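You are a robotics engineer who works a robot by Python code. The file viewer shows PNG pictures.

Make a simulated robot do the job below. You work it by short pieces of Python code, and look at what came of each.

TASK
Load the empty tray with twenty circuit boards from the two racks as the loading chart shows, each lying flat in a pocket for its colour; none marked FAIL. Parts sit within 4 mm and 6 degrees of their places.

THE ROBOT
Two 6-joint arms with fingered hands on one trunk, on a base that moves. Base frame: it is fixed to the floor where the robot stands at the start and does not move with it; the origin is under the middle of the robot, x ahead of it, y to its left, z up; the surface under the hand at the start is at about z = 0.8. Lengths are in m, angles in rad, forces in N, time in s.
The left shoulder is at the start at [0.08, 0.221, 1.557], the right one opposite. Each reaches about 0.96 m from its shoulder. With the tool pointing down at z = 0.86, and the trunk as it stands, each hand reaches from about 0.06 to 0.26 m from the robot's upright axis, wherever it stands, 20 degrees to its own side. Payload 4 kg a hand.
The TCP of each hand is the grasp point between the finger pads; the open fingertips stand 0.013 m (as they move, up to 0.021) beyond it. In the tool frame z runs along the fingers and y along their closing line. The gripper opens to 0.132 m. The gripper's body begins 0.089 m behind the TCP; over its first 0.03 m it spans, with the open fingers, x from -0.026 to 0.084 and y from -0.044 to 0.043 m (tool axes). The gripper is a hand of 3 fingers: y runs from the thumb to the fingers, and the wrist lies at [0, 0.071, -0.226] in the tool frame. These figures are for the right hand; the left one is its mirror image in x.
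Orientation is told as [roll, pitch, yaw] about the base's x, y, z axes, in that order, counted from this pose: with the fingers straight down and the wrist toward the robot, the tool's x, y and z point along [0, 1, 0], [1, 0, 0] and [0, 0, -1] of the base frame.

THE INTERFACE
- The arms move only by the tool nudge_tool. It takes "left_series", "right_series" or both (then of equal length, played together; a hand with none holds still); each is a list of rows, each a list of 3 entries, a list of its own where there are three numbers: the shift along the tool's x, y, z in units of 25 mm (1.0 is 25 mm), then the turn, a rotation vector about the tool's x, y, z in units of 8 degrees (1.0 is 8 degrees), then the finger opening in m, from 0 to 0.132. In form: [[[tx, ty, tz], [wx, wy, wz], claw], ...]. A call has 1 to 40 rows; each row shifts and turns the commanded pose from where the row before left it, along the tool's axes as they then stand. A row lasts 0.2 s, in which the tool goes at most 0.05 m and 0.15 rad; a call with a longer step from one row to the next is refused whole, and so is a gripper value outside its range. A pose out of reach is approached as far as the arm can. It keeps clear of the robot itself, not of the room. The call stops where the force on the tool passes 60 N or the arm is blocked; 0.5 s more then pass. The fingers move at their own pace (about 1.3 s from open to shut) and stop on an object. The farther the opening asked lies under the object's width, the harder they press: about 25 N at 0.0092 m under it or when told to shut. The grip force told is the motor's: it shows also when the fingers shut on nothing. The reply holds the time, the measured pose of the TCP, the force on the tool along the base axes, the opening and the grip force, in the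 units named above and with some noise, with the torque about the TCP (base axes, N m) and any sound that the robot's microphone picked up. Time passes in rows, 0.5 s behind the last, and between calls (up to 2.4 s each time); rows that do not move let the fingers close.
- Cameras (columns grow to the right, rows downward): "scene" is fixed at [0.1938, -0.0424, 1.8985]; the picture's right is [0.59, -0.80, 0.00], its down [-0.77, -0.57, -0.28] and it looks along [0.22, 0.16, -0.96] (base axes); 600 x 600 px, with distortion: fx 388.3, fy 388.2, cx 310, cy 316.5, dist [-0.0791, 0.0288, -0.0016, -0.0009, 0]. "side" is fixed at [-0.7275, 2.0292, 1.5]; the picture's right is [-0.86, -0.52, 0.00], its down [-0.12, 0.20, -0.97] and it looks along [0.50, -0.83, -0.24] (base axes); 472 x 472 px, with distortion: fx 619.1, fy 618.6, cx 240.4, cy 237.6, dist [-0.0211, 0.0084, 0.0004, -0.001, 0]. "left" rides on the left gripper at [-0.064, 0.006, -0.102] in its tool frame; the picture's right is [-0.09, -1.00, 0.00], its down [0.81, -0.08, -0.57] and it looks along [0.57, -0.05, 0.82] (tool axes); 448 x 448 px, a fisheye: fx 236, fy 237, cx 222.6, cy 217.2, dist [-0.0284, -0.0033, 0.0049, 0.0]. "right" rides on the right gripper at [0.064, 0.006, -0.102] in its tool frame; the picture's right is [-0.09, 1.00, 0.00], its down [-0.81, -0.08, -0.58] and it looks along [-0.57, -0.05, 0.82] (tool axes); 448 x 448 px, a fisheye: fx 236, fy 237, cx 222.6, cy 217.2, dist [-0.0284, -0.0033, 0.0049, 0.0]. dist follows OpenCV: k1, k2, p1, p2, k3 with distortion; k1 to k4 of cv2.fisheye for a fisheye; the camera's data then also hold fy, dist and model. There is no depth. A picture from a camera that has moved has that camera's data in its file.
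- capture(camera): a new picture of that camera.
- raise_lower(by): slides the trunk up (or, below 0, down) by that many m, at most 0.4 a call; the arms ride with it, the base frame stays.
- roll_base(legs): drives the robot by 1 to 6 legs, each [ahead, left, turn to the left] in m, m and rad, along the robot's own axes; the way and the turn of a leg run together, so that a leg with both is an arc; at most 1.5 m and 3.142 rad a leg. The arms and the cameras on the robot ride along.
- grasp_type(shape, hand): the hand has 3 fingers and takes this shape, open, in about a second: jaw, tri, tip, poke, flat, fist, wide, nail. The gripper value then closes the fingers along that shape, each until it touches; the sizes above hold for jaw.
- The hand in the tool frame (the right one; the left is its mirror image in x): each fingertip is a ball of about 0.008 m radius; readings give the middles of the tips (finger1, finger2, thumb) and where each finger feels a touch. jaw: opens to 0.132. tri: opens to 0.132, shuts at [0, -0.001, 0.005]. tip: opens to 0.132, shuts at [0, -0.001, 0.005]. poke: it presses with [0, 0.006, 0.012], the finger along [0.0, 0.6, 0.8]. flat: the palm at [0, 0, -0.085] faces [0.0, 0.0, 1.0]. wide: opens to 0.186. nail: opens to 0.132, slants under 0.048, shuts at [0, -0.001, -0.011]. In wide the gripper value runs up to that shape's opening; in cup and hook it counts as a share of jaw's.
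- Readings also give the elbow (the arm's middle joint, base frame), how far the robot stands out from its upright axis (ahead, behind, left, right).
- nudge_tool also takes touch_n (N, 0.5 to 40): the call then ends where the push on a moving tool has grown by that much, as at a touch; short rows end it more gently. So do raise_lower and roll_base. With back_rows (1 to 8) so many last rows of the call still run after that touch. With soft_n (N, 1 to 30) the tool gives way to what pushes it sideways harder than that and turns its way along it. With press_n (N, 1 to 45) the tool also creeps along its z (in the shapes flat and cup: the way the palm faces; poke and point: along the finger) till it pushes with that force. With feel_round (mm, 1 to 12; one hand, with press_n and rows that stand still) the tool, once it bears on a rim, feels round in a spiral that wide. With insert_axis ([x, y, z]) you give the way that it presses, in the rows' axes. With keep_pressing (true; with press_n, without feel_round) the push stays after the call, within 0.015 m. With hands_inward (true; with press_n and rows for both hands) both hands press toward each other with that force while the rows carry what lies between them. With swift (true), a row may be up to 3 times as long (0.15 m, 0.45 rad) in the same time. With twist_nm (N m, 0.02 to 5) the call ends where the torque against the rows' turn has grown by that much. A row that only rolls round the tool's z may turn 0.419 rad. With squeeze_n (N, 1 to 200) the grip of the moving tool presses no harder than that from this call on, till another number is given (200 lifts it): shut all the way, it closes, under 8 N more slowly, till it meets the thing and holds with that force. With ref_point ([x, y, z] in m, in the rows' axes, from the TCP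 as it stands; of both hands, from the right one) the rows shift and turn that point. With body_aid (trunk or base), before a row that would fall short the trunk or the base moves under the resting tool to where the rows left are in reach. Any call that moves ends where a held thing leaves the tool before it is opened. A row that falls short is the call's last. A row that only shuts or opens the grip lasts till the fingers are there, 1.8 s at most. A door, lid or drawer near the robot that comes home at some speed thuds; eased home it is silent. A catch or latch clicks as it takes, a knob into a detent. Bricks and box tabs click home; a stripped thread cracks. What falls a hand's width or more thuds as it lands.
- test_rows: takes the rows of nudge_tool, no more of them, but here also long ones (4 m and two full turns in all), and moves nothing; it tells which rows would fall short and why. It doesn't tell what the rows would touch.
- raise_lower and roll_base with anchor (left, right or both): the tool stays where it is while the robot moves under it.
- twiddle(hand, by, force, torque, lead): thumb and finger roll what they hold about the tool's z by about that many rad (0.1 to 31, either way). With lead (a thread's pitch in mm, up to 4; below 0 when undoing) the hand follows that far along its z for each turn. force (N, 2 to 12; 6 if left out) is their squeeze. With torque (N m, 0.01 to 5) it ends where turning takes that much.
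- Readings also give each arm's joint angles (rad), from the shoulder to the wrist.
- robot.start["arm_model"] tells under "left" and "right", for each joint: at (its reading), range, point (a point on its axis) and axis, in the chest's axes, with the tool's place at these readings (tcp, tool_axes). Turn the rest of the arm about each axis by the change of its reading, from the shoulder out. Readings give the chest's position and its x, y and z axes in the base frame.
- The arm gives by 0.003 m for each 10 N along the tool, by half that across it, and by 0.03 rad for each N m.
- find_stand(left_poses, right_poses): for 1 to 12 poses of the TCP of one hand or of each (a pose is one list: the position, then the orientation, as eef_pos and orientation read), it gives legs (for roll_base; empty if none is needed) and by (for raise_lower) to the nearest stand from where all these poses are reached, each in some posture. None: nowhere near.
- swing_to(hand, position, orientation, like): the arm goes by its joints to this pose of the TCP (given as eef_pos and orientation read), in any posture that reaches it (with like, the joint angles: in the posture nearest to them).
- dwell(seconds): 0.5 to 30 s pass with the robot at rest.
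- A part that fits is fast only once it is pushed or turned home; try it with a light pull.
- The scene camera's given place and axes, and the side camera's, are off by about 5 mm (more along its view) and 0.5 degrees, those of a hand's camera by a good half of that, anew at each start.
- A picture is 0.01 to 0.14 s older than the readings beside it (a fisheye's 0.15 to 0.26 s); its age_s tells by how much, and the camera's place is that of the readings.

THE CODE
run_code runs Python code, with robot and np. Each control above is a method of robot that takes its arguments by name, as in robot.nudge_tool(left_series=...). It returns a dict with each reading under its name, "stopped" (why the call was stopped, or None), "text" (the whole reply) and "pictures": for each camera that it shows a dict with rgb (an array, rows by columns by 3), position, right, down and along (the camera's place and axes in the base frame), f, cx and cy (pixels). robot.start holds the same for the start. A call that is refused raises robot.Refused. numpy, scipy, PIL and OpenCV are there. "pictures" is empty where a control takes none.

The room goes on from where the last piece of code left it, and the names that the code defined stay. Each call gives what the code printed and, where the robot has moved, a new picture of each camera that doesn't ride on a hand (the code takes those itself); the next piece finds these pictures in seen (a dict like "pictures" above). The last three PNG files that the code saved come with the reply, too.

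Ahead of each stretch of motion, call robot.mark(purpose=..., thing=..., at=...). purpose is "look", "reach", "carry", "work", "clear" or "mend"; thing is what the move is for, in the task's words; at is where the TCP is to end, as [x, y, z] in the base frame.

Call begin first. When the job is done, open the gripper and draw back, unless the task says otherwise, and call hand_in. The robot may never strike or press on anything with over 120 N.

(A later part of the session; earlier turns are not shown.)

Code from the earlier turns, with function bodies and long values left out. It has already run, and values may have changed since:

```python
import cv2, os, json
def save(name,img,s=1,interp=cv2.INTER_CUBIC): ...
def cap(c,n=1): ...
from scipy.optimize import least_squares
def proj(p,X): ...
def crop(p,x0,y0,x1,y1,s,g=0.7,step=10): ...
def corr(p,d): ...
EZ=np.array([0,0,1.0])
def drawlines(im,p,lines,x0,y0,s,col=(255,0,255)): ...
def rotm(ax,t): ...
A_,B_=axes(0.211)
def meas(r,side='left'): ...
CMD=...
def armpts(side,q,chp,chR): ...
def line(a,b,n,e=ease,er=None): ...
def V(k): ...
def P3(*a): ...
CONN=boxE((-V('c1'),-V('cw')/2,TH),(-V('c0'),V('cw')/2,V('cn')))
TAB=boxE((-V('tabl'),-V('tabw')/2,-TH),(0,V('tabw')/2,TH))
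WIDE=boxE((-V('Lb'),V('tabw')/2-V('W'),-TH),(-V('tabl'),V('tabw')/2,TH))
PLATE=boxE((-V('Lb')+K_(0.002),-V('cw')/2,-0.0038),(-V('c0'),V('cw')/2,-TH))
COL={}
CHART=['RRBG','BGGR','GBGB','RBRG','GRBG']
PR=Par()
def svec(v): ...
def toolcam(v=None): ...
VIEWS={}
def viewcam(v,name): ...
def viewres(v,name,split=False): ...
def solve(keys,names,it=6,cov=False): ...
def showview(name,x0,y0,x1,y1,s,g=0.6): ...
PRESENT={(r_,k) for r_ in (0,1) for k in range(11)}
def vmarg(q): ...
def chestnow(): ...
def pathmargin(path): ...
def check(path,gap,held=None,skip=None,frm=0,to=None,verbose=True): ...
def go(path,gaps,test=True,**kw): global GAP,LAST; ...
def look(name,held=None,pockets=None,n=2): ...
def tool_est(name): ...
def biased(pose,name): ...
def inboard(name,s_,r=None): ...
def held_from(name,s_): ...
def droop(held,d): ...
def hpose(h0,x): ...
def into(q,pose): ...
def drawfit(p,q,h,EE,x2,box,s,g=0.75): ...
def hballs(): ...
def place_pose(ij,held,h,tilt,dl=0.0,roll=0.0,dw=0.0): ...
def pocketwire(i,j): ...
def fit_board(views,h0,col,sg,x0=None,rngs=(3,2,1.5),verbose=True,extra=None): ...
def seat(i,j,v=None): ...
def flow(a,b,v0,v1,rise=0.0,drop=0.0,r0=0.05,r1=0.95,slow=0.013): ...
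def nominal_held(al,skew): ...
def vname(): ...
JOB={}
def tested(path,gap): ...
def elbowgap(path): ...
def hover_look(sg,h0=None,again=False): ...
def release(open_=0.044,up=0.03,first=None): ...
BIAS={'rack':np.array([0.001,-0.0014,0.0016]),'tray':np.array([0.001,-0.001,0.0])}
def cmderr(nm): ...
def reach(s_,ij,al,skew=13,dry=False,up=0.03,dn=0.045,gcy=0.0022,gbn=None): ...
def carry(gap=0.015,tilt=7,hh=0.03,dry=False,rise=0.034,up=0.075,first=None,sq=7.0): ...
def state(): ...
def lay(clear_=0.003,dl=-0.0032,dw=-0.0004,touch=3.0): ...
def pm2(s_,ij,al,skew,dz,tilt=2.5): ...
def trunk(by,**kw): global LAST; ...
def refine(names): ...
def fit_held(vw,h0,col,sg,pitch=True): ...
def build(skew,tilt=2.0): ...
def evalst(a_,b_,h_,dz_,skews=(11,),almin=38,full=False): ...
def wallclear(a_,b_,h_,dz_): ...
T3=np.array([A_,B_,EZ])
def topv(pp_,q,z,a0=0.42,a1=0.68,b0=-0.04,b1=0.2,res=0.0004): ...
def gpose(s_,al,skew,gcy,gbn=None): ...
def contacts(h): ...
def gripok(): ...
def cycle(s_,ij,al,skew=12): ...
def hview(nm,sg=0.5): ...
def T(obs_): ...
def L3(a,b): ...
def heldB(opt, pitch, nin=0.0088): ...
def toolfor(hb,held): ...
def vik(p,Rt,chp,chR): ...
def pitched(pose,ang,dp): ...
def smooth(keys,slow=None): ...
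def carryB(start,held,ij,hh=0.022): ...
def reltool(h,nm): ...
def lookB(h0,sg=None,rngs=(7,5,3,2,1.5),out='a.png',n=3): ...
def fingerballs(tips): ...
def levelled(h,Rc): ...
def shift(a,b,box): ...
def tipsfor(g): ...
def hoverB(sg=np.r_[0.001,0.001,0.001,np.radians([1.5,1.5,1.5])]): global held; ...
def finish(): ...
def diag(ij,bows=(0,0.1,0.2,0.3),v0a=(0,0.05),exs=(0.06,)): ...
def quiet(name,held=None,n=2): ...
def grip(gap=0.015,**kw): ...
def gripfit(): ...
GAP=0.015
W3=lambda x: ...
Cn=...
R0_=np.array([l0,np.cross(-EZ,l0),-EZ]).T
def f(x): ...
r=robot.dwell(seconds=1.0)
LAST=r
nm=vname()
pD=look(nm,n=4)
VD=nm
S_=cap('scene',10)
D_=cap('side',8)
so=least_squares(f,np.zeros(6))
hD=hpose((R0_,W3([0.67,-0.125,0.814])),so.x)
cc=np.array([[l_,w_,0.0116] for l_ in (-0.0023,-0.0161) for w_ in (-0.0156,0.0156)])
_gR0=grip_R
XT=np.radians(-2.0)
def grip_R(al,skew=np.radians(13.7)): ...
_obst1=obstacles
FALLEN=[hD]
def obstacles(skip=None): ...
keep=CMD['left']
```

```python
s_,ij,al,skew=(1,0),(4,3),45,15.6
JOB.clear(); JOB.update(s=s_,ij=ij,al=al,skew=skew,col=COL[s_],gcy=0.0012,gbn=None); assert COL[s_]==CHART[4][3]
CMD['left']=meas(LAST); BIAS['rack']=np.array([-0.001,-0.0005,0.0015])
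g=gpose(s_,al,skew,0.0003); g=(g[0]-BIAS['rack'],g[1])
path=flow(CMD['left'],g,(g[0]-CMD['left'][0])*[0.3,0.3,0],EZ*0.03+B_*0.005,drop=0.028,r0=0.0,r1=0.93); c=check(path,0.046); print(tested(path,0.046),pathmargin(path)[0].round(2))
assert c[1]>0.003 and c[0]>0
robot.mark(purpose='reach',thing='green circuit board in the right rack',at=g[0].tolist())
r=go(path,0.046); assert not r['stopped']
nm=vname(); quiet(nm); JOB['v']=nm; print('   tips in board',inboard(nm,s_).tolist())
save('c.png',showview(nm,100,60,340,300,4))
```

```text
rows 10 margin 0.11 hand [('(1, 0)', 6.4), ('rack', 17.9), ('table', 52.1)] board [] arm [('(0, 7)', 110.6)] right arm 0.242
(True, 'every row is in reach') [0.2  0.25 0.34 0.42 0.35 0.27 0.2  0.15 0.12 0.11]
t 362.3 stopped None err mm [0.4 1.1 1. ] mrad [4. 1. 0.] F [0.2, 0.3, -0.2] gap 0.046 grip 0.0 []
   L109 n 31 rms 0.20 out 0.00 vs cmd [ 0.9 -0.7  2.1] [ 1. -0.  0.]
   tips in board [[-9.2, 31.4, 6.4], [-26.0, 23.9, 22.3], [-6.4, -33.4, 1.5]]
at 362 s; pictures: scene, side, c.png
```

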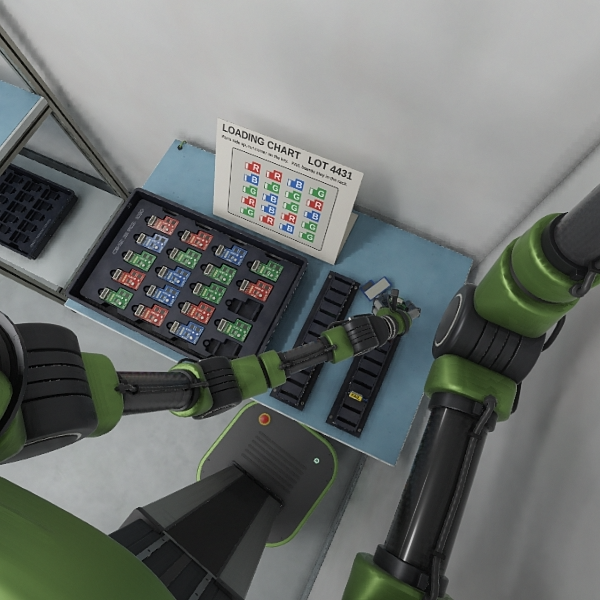

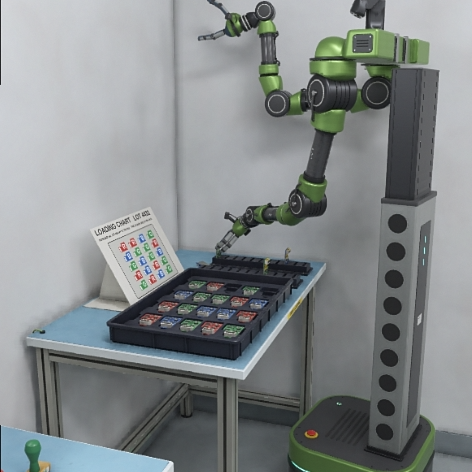

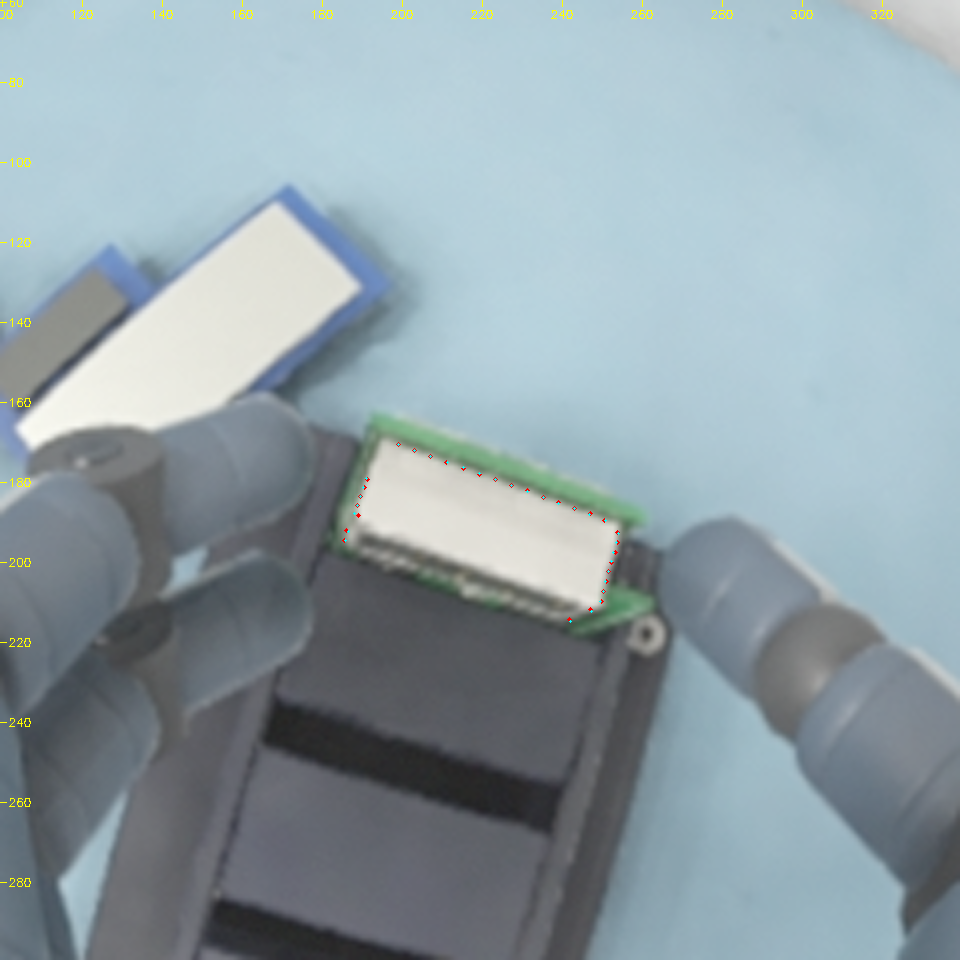

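```python
p=VIEWS[nm]['p']; h0=held_from(nm,s_)
h,x,EE,sd=fit_board([(p,toolcam(),fingerballs(LAST['left_fingertips']),0)],h0,'G',np.r_[0.002,0.002,0.002,np.radians([0.5,0.5,0.5])],rngs=(3,2,1.5))
TPC=np.array([[-0.0122,0.0225,0.0057],[0.0122,0.016,0.004],[-0.0002,-0.0208,0.0039]]); tb=(TPC-h[1])@h[0]; print('closed tips would be',(tb*1000).round(1).tolist())
m_=(tb[0]+tb[2])/2; d=np.array([-0.0092,-0.0003,0.0064])-m_; print('correction',d*1000); assert np.linalg.norm(d)<0.005
pc_,Rc_=CMD['left']; g=(pc_+Rc_@h[0]@d,Rc_)
r=go([g,g,g],[0.040,0.033,0.015],test=False,squeeze_n=5); assert not r['stopped']
print(gripfit())
```

```text
board shift mm [-0.4 -0.1 -0.2] +- [0.5 0.1 0.2] roll/pitch/yaw [ 0.4 -0.8  0.1] +- [0.3 0.3 0.3] n [58] cost 0.21 []
closed tips would be [[-8.2, 22.5, 4.0], [-22.4, 9.7, 20.7], [-8.1, -22.5, 4.5]]
correction [-1.0489 -0.2716  2.1284]
t 364.0 stopped None err mm [-0.2 -1.7 -0.3] mrad [2. 3. 2.] F [0.1, 0.0, 0.3] gap 0.0248 grip 5.5 ['left_touch: [[-0.01, 0.0155, 0.0044], -, [-0.0039, -0.0153, 0.0047]]']
  board shift mm [ 1.6 -1.2 -1.4] +- [0.5 0.1 0.2] roll/pitch/yaw [ 0.4 -2.3  0.8] +- [0.4 0.2 0.5] n [43] cost 0.24 []
   tips in board [[-10.6, 22.7, 6.8], [-24.0, 11.4, 24.2], [-10.5, -23.4, 7.2]] contacts [[-9.8, 15.9, 7.8], None, [-9.7, -15.4, 5.3]]
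True
at 364 s; pictures: scene, side, b.png
```

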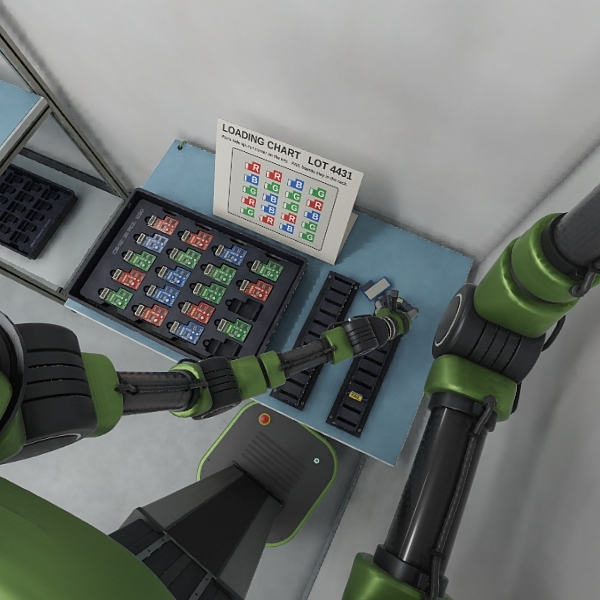

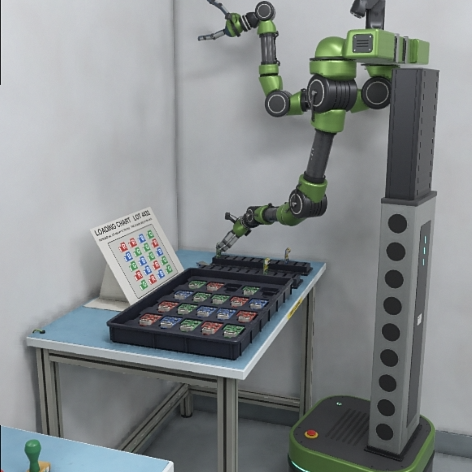

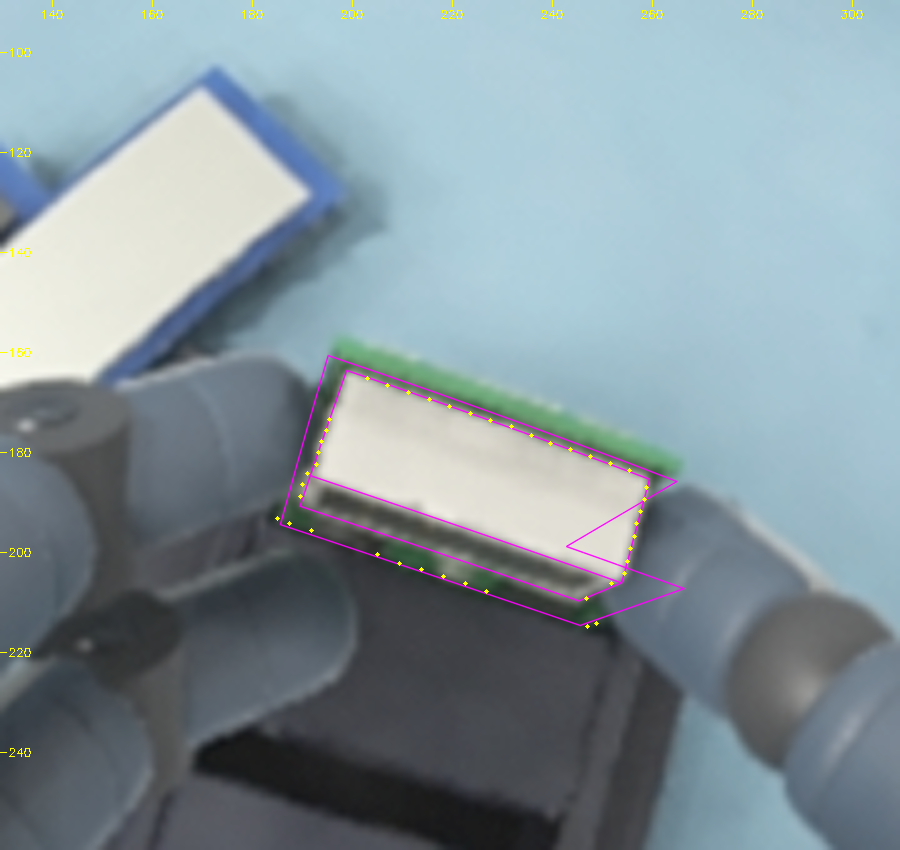

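```python
ij=JOB['ij']; h=JOB['h']=droop(JOB['h'],np.radians(-1.0)); hv=place_pose(ij,h,0.03,np.radians(9),dl=-0.003); hv=(hv[0]-BIAS['tray'],hv[1])
for bow in (0.18,0.2,0.23,0.26):
    path=flow(CMD['left'],hv,EZ*(0.075+0.05),EZ*(0.035+0.018)-B_*0.06+A_*bow,rise=0.038,r0=0.02,r1=0.93,slow=0.013)
    c=check(path,0.026,droop(h,np.radians(-4)),frm=5); c3=check(path,0.026,droop(h,np.radians(6)),frm=7,verbose=False); ok,tt=tested(path,0.015); print(bow,c3[2],elbowgap(path),tt[:80])
    if ok and elbowgap(path)>0.122 and c[2]>0.008 and c3[2]>0.003: break
else: raise RuntimeError
robot.mark(purpose='carry',thing='green circuit board to its pocket (row 5, column 4 of the chart)',at=place_pose(ij,h,0.009,np.radians(9))[0].tolist())
r=go(path,0.015,test=False,squeeze_n=5); assert not r['stopped']
hover_look(np.r_[0.0015,0.0015,0.0012,np.radians([2.5,4,2.5])]); print(contacts(JOB['h']),((np.array(LAST['left_fingertips'])-JOB['h'][1])@JOB['h'][0]*1000).round(1).tolist())
```

```text
rows 23 margin 0.02 hand [('rim', 17.4), ('conn', 24.1), ('insert', 24.4)] board [('rim', 16.5), ('rimR', 17.0), ('insert', 19.2)] arm [('(0, 7)', 109.5)] right arm 0.229
0.18 0.006170879976546633 0.11913983000682632 every row is in reach
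rows 24 margin 0.02 hand [('rim', 17.4), ('conn', 23.4), ('insert', 24.4)] board [('rim', 16.1), ('rimR', 17.2), ('insert', 19.2)] arm [('(0, 7)', 109.4)] right arm 0.230
0.2 0.005741467004051316 0.12315374528027172 every row is in reach
t 369.4 stopped None err mm [-2.3 -0.7  2.3] mrad [0. 2. 5.] F [0.2, -0.6, 0.1] gap 0.0239 grip 4.9 ['left_touch: [[-0.0098, 0.016, 0.0047], -, [-0.0016, -0.0138, 0.0045]]']
   L110 n 143 rms 0.40 out 0.02 vs cmd [-0.  -0.4  3.8] [ 1. -0.  8.]
  sideways -0.2 mm droop -4.0 (score 31)  board shift mm [-1.6 -0.2 -0.2] +- [1.1 0.2 0.4] roll/pitch/yaw [ 0.7  0.  -1.3] +- [0.5 0.2 0.8] n [40, 26] cost 0.35 [1.5 1.1]
  in seat frame: roll/pitch/yaw [ 0.4 -5.  -0.8] pinch off [-4.3 -0.9 34.7] wide end off [-3.4  0.2 28.2] tips z over insert [37.4 52.3 37.2]
[[-10.1, 17.5, 7.3], None, [-10.1, -13.4, 7.1]] [[-9.4, 23.0, 6.5], [-23.8, 12.1, 22.8], [-10.1, -20.8, 6.7]]
at 369 s; pictures: scene, side, a.png
```

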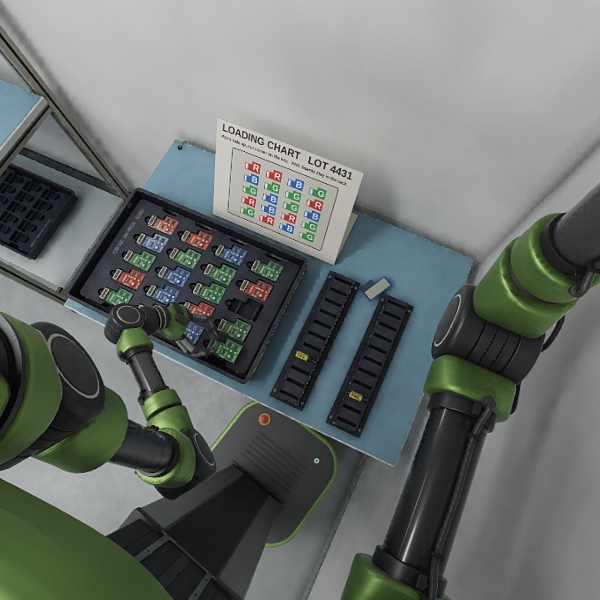

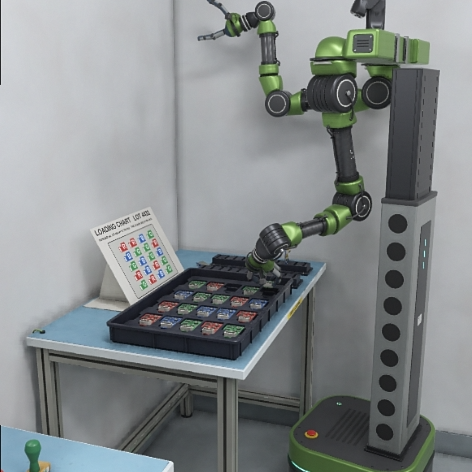

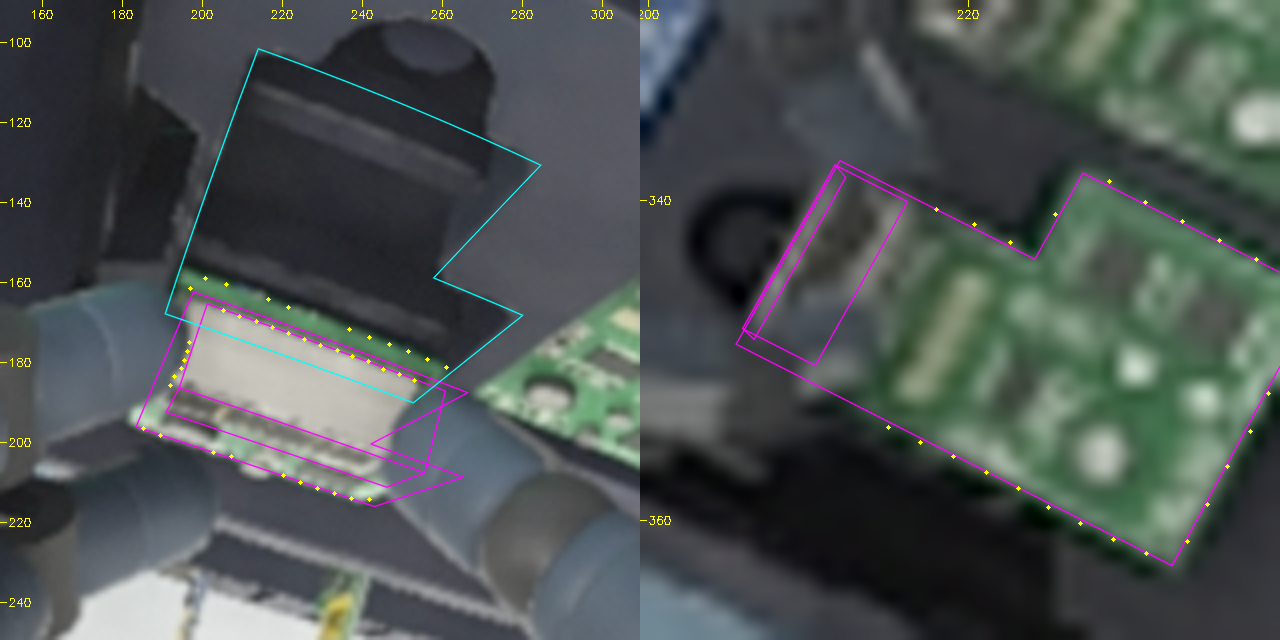

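```python
hb_=JOB['h']; vw=JOB['vw']; best=None
for dw_ in (0.001,0.002,0.003):
    h=(hb_[0],hb_[1]+hb_[0]@[0.001,dw_,0]); h,x,EE,sd=fit_board(vw,h,'G',np.r_[0.0015,0.0015,0.0012,np.radians([2,1.5,2])],rngs=(4,3,2,1.5)); JOB['h']=h
    print([a.round(1).tolist() for a in state()],contacts(h))
    if dw_==0.002: best=(h,x,EE)
h,x,EE=best; JOB['h']=h; p=vw[0][0]
ims=[drawfit(p,vw[0][1],h,EE[0],x[6:8],np.array([150,110,310,270]),4)]; c=proj(vw[1][1],h[1]+h[0]@[-0.04,0,0]).astype(int); ims.append(drawfit(vw[1][0],vw[1][1],h,EE[1],x[8:10],np.r_[c-20,c+20],16)); save('a.png',np.concatenate(ims,1))
```

```text
board shift mm [-1.9 -1.1 -0.3] +- [1.1 0.2 0.4] roll/pitch/yaw [ 0.4  0.  -1.2] +- [0.4 0.2 0.5] n [42, 26] cost 0.37 [1.3 0.7]
[[0.9, -5.0, -2.0], [-5.2, -1.0, 34.3], [-4.2, 1.8, 28.0]] [[-9.6, 17.7, 7.5], None, [-8.9, -13.2, 7.5]]
  board shift mm [-1.8 -0.3 -0.2] +- [1.1 0.2 0.4] roll/pitch/yaw [ 0.  -0.  -0.5] +- [0.4 0.2 0.5] n [36, 27] cost 0.24 [1.6 0.3]
[[0.5, -5.0, -1.3], [-5.1, 0.8, 34.4], [-4.2, 2.6, 28.0]] [[-9.4, 15.8, 7.6], None, [-9.1, -15.1, 7.3]]
  board shift mm [-2.5  0.5 -0.5] +- [0.8 0.2 0.3] roll/pitch/yaw [-0.   0.2  0.5] +- [0.4 0.2 0.4] n [41, 27] cost 0.32 [ 1.6 -0.1]
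[[0.4, -4.8, -0.3], [-5.8, 2.7, 34.1], [-4.9, 3.1, 28.0]] [[-8.4, 14.0, 7.9], None, [-8.7, -16.9, 7.6]]
at 369 s; pictures: a.png
```

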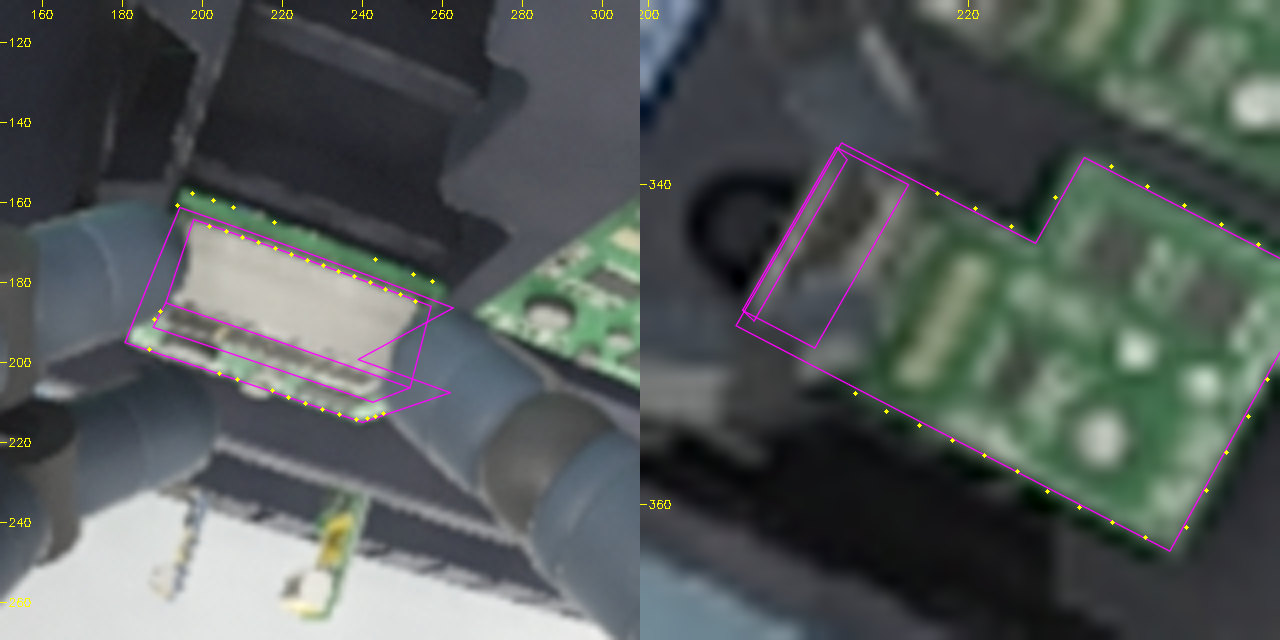

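```python
vw2=[vw[0],(vw[1][0],vw[1][1],vw[1][2],0.4)]
for dl_ in (-0.003,-0.005):
    h=(best[0][0],best[0][1]+best[0][0]@[dl_,0.0003,-0.0005]); h,x,EE,sd=fit_board(vw2,h,'G',np.r_[0.004,0.002,0.002,np.radians([2,1.5,2])],rngs=(3,2,1.5,1.5)); JOB['h']=h
    print([a.round(1).tolist() for a in state()],contacts(h))
ims=[drawfit(p,vw[0][1],h,EE[0],x[6:8],np.array([160,130,290,240]),6)]; c=proj(vw[1][1],h[1]+h[0]@[-0.04,0,0]).astype(int); ims.append(drawfit(vw[1][0],vw[1][1],h,EE[1],x[8:10],np.r_[c-22,c+22],15)); save('a.png',np.concatenate(ims,1))
```

```text
board shift mm [-2.  -0.1 -1.2] +- [0.8 0.3 0.3] roll/pitch/yaw [-0.3  0.5  1. ] +- [0.4 0.2 0.4] n [33, 27] cost 0.11 [-0.  -0.3]
[[0.2, -4.5, -0.4], [-9.9, 1.2, 32.3], [-9.2, 1.7, 26.5]] [[-4.1, 15.5, 9.4], None, [-4.4, -15.4, 9.0]]
  board shift mm [ 0.4  0.2 -1. ] +- [1.  0.4 0.4] roll/pitch/yaw [-0.4  0.4  1. ] +- [0.4 0.2 0.4] n [33, 27] cost 0.15 [ 0.1 -0.3]
[[0.1, -4.6, -0.3], [-9.5, 1.5, 32.5], [-8.7, 1.9, 26.7]] [[-4.6, 15.2, 9.2], None, [-4.9, -15.7, 8.8]]
at 369 s; pictures: a.png
```

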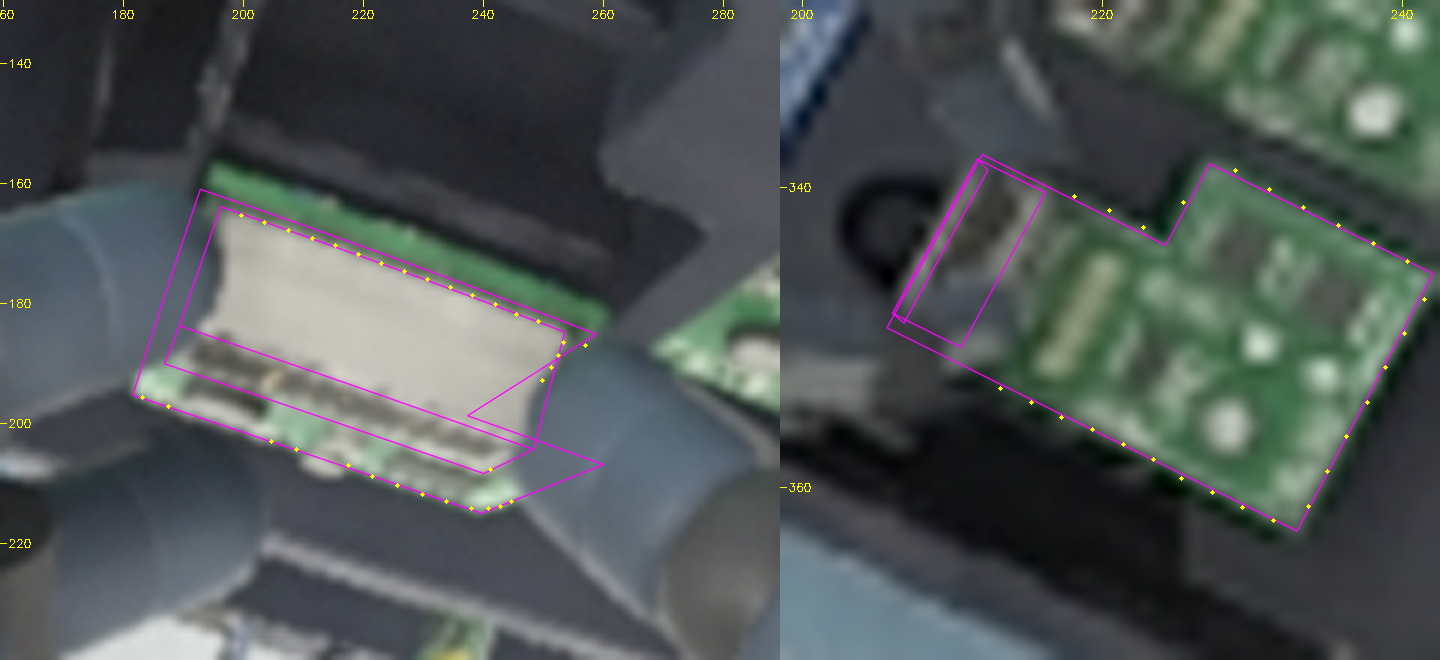

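```python
ij=(4,3); h=JOB['h']; tips=np.array(LAST['left_fingertips'])
hh=0.0075; tl=7.3
tg=place_pose(ij,h,hh,np.radians(tl),dl=-0.0019,dw=-0.0002); print('tips over insert',((tips@tg[1].T+tg[0])[:,2]-PR.v['tray'][2])*1000)
tg=biased(tg,JOB['v']); mid=biased(place_pose(ij,h,hh+0.013,np.radians(tl),dl=-0.0019,dw=-0.0002),JOB['v'])
path=line(CMD['left'],mid,2,lambda s:s)+line(mid,tg,3,lambda s:s); c=check(path,0.026); assert c[1]>0
r=go(path,GAP,touch_n=3.0)
def hover3(sg=np.r_[0.002,0.001,0.001,np.radians([1.5,1.5,1.5])]):
    h0=JOB['h']; nm=vname(); p=quiet(nm,held=h0); pe,Re=tool_est(nm); S_=cap('scene',3)
    X,rad=armpts('left',LAST['left_joint angles'],*chestnow()); arm=np.c_[(X[:24]-pe)@Re,rad[:24]+0.008]
    vw=[(p,toolcam(),fingerballs(LAST['left_fingertips']),0),(S_,into(corr(S_,PR.v['m_scene']),(pe,Re)),np.r_[hballs(),arm],0.5)]
    h,x,EE,sd=fit_board(vw,h0,JOB['col'],sg,rngs=(3,2,1.5,1.5)); JOB['h']=h; JOB['v']=nm
    ims=[drawfit(p,vw[0][1],h,EE[0],x[6:8],np.array([150,110,310,270]),4)]; drawlines(ims[0],viewcam(PR.v,nm),[pocketwire(*JOB['ij'])],150,110,4,(0,255,255))
    c=proj(vw[1][1],h[1]+h[0]@[-0.04,0,0]).astype(int); ims.append(drawfit(S_,vw[1][1],h,EE[1],x[8:10],np.r_[c-20,c+20],16)); save('a.png',np.concatenate(ims,1))
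    print([a.round(1).tolist() for a in state()],contacts(h) if LAST.get('left_touch') else None)
hover3()
```

```text
tips over insert [12.5783 26.7358 12.4031]
rows 5 margin 0.42 hand [('insert', -0.4), ('rim', 2.9), ('conn', 14.2)] board [] arm [('rim', 120.3)] right arm 0.276
Traceback (most recent call last):
  File "code156", line 5, in <module>
    path=line(CMD['left'],mid,2,lambda s:s)+line(mid,tg,3,lambda s:s); c=check(path,0.026); assert c[1]>0
                                                                                                   ^^^^^^
AssertionError
at 369 s; pictures: none, as the robot has not moved
```

```python
hh=0.009; tl=8.2
tg=biased(place_pose(ij,h,hh,np.radians(tl),dl=-0.0019,dw=-0.0002),JOB['v']); mid=biased(place_pose(ij,h,hh+0.013,np.radians(tl),dl=-0.0019,dw=-0.0002),JOB['v'])
path=line(CMD['left'],mid,2,lambda s:s)+line(mid,tg,3,lambda s:s); c=check(path,0.026); assert c[1]>0
r=go(path,GAP,touch_n=3.0)
def hover3(sg=np.r_[0.002,0.001,0.001,np.radians([1.5,1.5,1.5])]):
    h0=JOB['h']; nm=vname(); p=quiet(nm,held=h0); pe,Re=tool_est(nm); S_=cap('scene',3)
    X,rad=armpts('left',LAST['left_joint angles'],*chestnow()); arm=np.c_[(X[:24]-pe)@Re,rad[:24]+0.008]
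    vw=[(p,toolcam(),fingerballs(LAST['left_fingertips']),0),(S_,into(corr(S_,PR.v['m_scene']),(pe,Re)),np.r_[hballs(),arm],0.5)]
    h,x,EE,sd=fit_board(vw,h0,JOB['col'],sg,rngs=(3,2,1.5,1.5)); JOB['h']=h; JOB['v']=nm
    ims=[drawfit(p,vw[0][1],h,EE[0],x[6:8],np.array([150,110,310,270]),4)]; drawlines(ims[0],viewcam(PR.v,nm),[pocketwire(*JOB['ij'])],150,110,4,(0,255,255))
    c=proj(vw[1][1],h[1]+h[0]@[-0.04,0,0]).astype(int); ims.append(drawfit(S_,vw[1][1],h,EE[1],x[8:10],np.r_[c-20,c+20],16)); save('a.png',np.concatenate(ims,1))
    print([a.round(1).tolist() for a in state()],contacts(h) if LAST.get('left_touch') else None)
hover3()
```

```text
rows 5 margin 0.42 hand [('insert', 1.2), ('rim', 3.6), ('conn', 14.9)] board [] arm [('rim', 123.8)] right arm 0.276
t 371.0 stopped None err mm [-0.2 -1.   1.9] mrad [ 4. -1. -6.] F [0.5, 0.0, -0.6] gap 0.0239 grip 5.2 ['left_touch: [[-0.0101, 0.0166, 0.0053], -, [-0.0026, -0.0139, 0.0039]]']
   L111 n 114 rms 0.54 out 0.00 vs cmd [-0.5  0.1  5. ] [ 3.  1. -0.]
  board shift mm [-0.1 -0.1 -0.1] +- [1.  0.3 0.4] roll/pitch/yaw [0.1 0.  0.1] +- [0.4 0.2 0.4] n [34, 27] cost 0.12 [ 0.2 -0.4]
[[0.1, -8.3, -0.4], [-1.4, 0.1, 10.2], [0.4, 0.6, -0.5]] [[-4.8, 16.0, 8.8], None, [-3.7, -15.5, 8.6]]
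at 371 s; pictures: scene, side, a.png
```

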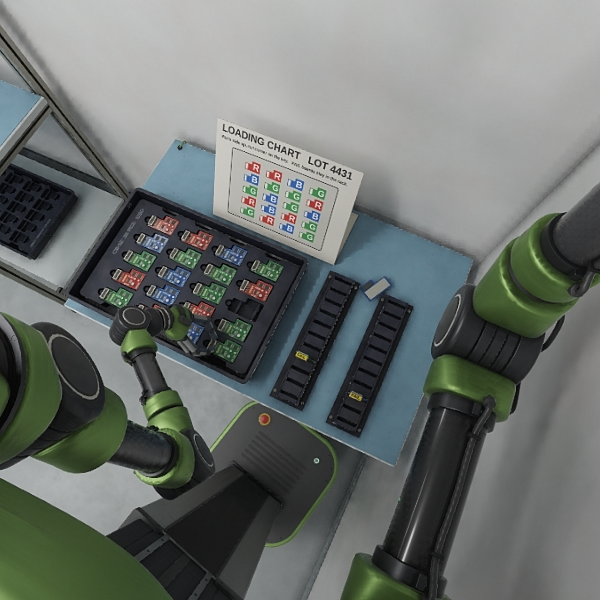

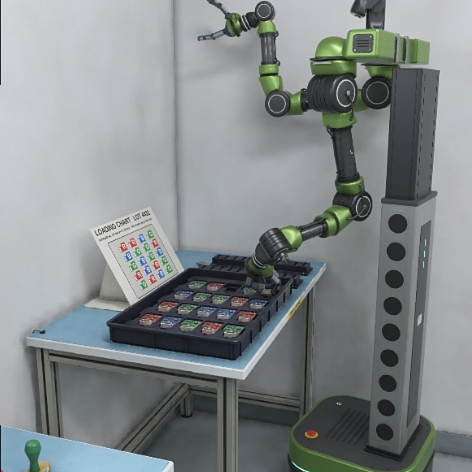

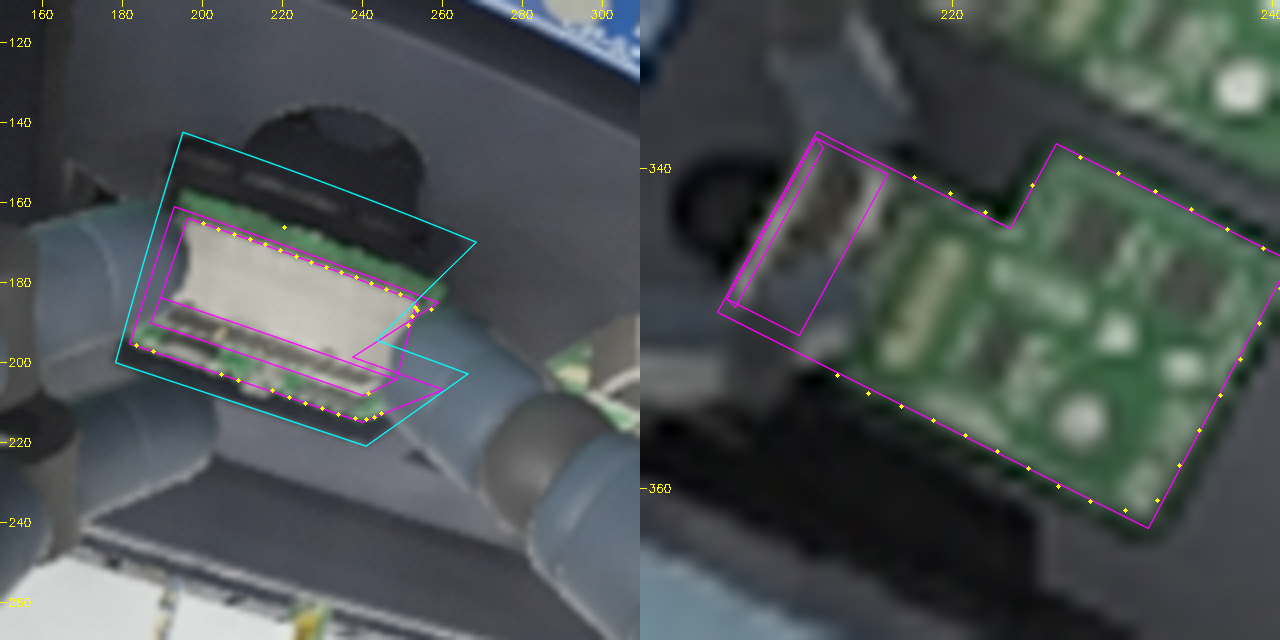

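```python
release(first=0.036)
```

```text
t 372.9 stopped None err mm [-0.4 -0.3  1.6] mrad [ 3.  1. -2.] F [-0.4, -0.9, 0.8] gap 0.0438 grip 0.0 []
   L112 n 162 rms 0.38 out 0.01 vs cmd [-0.7 -1.4  0.2] [ 3. -1.  1.]
  board shift mm [-0.7  0.1 -0.2] +- [0.3 0.1 0.3] roll/pitch/yaw [0.  0.1 0.1] +- [0.4 0.2 0.2] n [88, 27] cost 0.22 [ 0.1 -0.2]
at 373 s; pictures: scene, side, c.png
```

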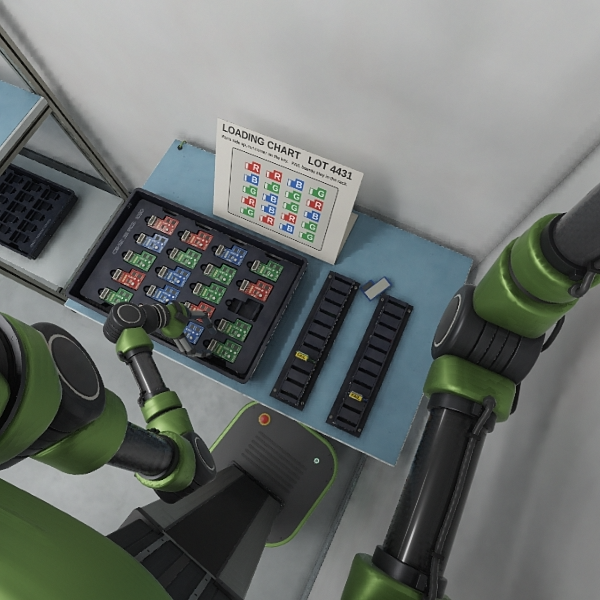

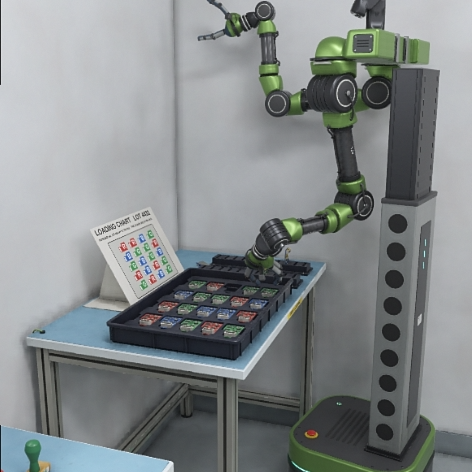

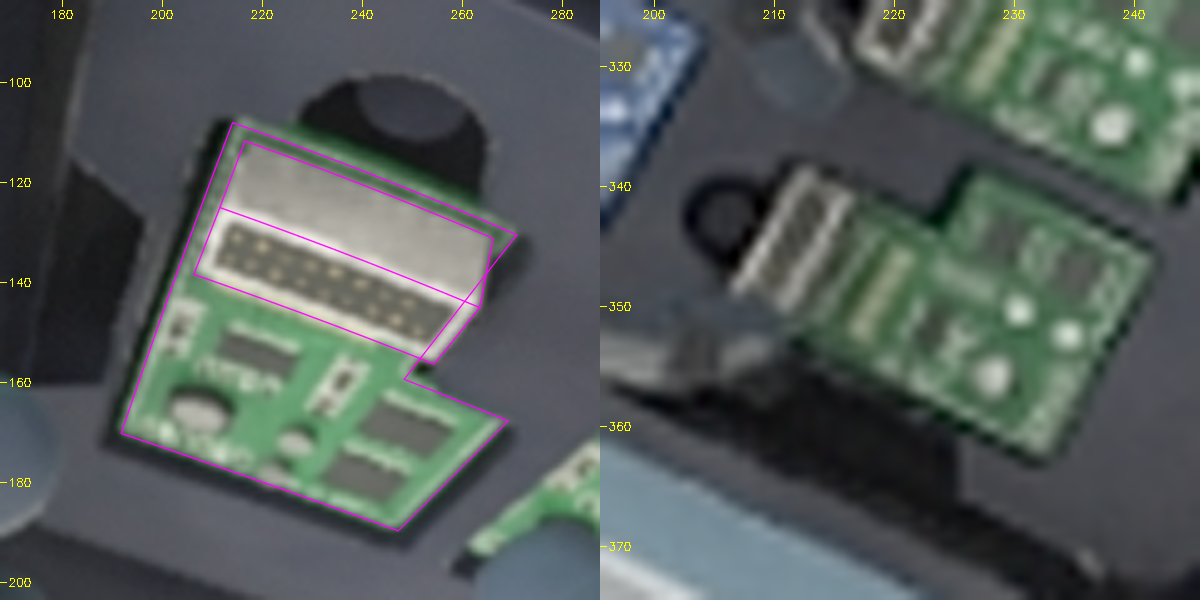

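```python
ims=[]
for nm_,box,s_ in ((VD,(150,15,270,135),6),('L78',(160,160,300,300),5)):
    pp_=VIEWS[nm_]['p']; q=viewcam(PR.v,nm_); im=crop(pp_,*box,s_,0.6)
    for col_,a,b in (((255,0,0),(0.45,-0.0235,0.837),(0.617,-0.0235,0.837)),((255,0,0),(0.45,0.0425,0.837),(0.617,0.0425,0.837)),((255,0,0),(0.617,-0.0235,0.837),(0.617,0.0425,0.837)),((0,255,255),(0.45,-0.0405,0.809),(0.617,-0.0405,0.809)),((255,255,0),(0.45,-0.0235,0.809),(0.617,-0.0235,0.809))):
        for u in proj(q,L3(a,b)): cv2.circle(im,tuple(((u-box[:2]+0.5)*s_).astype(int)),1,col_,-1)
    ims.append(cv2.resize(im,(700,700)))
save('a.png',np.concatenate(ims,1))
SM=np.radians(15.2); TPN=np.array([[-0.0118,0.0165,-0.0105],[0.0118,0.0228,-0.010],[0.0004,-0.0222,-0.0118]])
def heldM(al,pl=-0.0105,pn=0.0055,xt=-1.0):
    al=np.radians(al); z=np.array([-np.cos(al),0,-np.sin(al)]); x0=np.array([-np.sin(al),0,np.cos(al)]); y=np.cos(SM)*np.array([0,-1.0,0])+np.sin(SM)*x0
    Rg=np.array([np.cross(y,z),y,z]).T@rotm([1,0,0],np.radians(xt)); gc=(TPN[1]+TPN[2])/2
    return Rg.T,gc-Rg.T@np.array([pl,0,pn])
print(((TPN-heldM(-80)[1])@heldM(-80)[0]*1000).round(1))
hDn=(hD[0],hD[1]+EZ*0.0035)
def pivpose(a,b,z,tau,yaw=0):
    # pinch at (a,b,z), axis along A, wrist leaning left by tau
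    t=np.radians(tau); zt=W3([0,-np.sin(t),-np.cos(t)]); x0=W3([0,-np.cos(t),np.sin(t)]); y=np.cos(SM)*A_+np.sin(SM)*x0
    Rt=rotm(EZ,np.radians(yaw))@np.array([np.cross(y,zt),y,zt]).T@rotm([1,0,0],np.radians(-1.0)); return W3([a,b,z])-Rt@((TPN[1]+TPN[2])/2),Rt
Rs,ps=seat(2,3); pk=T3@(ps+Rs@[-0.0105,0,0.0068])+[0,0,0.012]
cp0,cR0=chestnow(); print(pk)
for dz in (0.06,0.03,0,-0.04,-0.08,-0.12,-0.16):
    row=[]
    for ps_ in (toolfor(hDn,heldM(-80)),pitched(toolfor(hDn,heldM(-80)),0,EZ*0.03),toolfor(hDn,heldM(-90)),pivpose(0.5,-0.05,0.89,65),pivpose(0.5,0.025,0.86,50),pivpose(*pk,35),pivpose(*pk,45),pivpose(*pk,55)):
        q=vik(ps_[0][None],ps_[1][None],cp0+EZ*dz,cR0); row.append('%.2f (%s)'%(vmarg(q)[0],' '.join('%.1f'%x for x in q[0,[3,4,5,6]])))
    print(dz,' | '.join(row))
```

```text
[[ 10.7 -10.9   9.4]
 [-10.2 -23.2   6.1]
 [-10.8  23.2   4.9]]
[0.3929 0.2581 0.8514]
0.06 -1.25 (-1.0 0.6 -1.4 1.0) | -1.25 (-1.0 0.6 -1.4 1.0) | -1.25 (-1.0 0.7 -1.2 0.8) | -1.25 (-1.0 0.8 -1.6 -0.8) | -1.25 (-1.0 0.5 -1.6 -0.7) | 0.02 (1.1 0.1 -2.0 -0.9) | 0.03 (0.9 0.1 -2.0 -1.0) | 0.10 (0.6 0.2 -1.9 -1.1)
0.03 -1.25 (-1.0 0.6 -1.4 1.0) | -1.25 (-1.0 0.6 -1.4 1.0) | -1.25 (-1.0 0.7 -1.2 0.8) | 0.21 (0.5 0.8 -1.7 -0.7) | 0.19 (0.7 0.6 -1.8 -0.6) | -0.09 (1.2 0.1 -2.1 -0.9) | -0.09 (1.1 0.1 -2.1 -1.0) | -0.06 (0.8 0.2 -2.1 -1.1)
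0 -1.25 (-1.0 0.6 -1.4 1.0) | -1.25 (-1.0 0.6 -1.4 1.0) | -1.25 (-1.0 0.7 -1.3 0.8) | 0.13 (0.8 0.8 -1.9 -0.6) | 0.07 (0.9 0.6 -1.9 -0.5) | -0.19 (1.3 0.1 -2.2 -0.9) | -0.19 (1.2 0.1 -2.2 -1.0) | -0.18 (1.0 0.2 -2.2 -1.1)
-0.04 -1.25 (-1.0 0.6 -1.4 1.0) | -1.25 (-1.0 0.6 -1.5 1.0) | -1.25 (-1.0 0.7 -1.3 0.9) | 0.03 (1.0 0.9 -2.0 -0.4) | -0.05 (1.1 0.6 -2.1 -0.4) | -0.31 (1.5 0.1 -2.3 -0.8) | -0.32 (1.4 0.2 -2.3 -0.9) | -0.32 (1.2 0.2 -2.3 -1.0)
-0.08 -1.25 (-1.0 0.6 -1.5 1.0) | -1.25 (-1.0 0.6 -1.5 1.1) | -1.25 (-1.0 0.7 -1.3 0.9) | -0.06 (1.2 0.9 -2.1 -0.3) | -0.16 (1.2 0.7 -2.2 -0.3) | -0.43 (1.6 0.1 -2.4 -0.8) | -0.44 (1.5 0.2 -2.4 -0.9) | -0.44 (1.4 0.3 -2.4 -1.0)
-0.12 -1.25 (-1.0 0.6 -1.5 1.1) | -1.25 (-1.0 0.6 -1.5 1.1) | -1.25 (-1.0 0.7 -1.4 0.9) | -0.13 (1.3 1.0 -2.1 -0.2) | -0.25 (1.4 0.7 -2.3 -0.2) | -0.54 (1.7 0.1 -2.5 -0.8) | -0.55 (1.6 0.2 -2.6 -0.9) | -0.56 (1.5 0.3 -2.6 -0.9)
-0.16 -1.25 (-1.0 0.6 -1.5 1.1) | -1.25 (-1.0 0.6 -1.6 1.1) | 0.21 (0.5 0.7 -1.5 1.0) | -0.19 (1.4 1.1 -2.2 -0.1) | -0.33 (1.5 0.8 -2.3 -0.1) | -0.65 (1.8 0.1 -2.7 -0.8) | -0.66 (1.7 0.3 -2.7 -0.8) | -0.67 (1.6 0.4 -2.7 -0.9)
at 373 s; pictures: a.png
```

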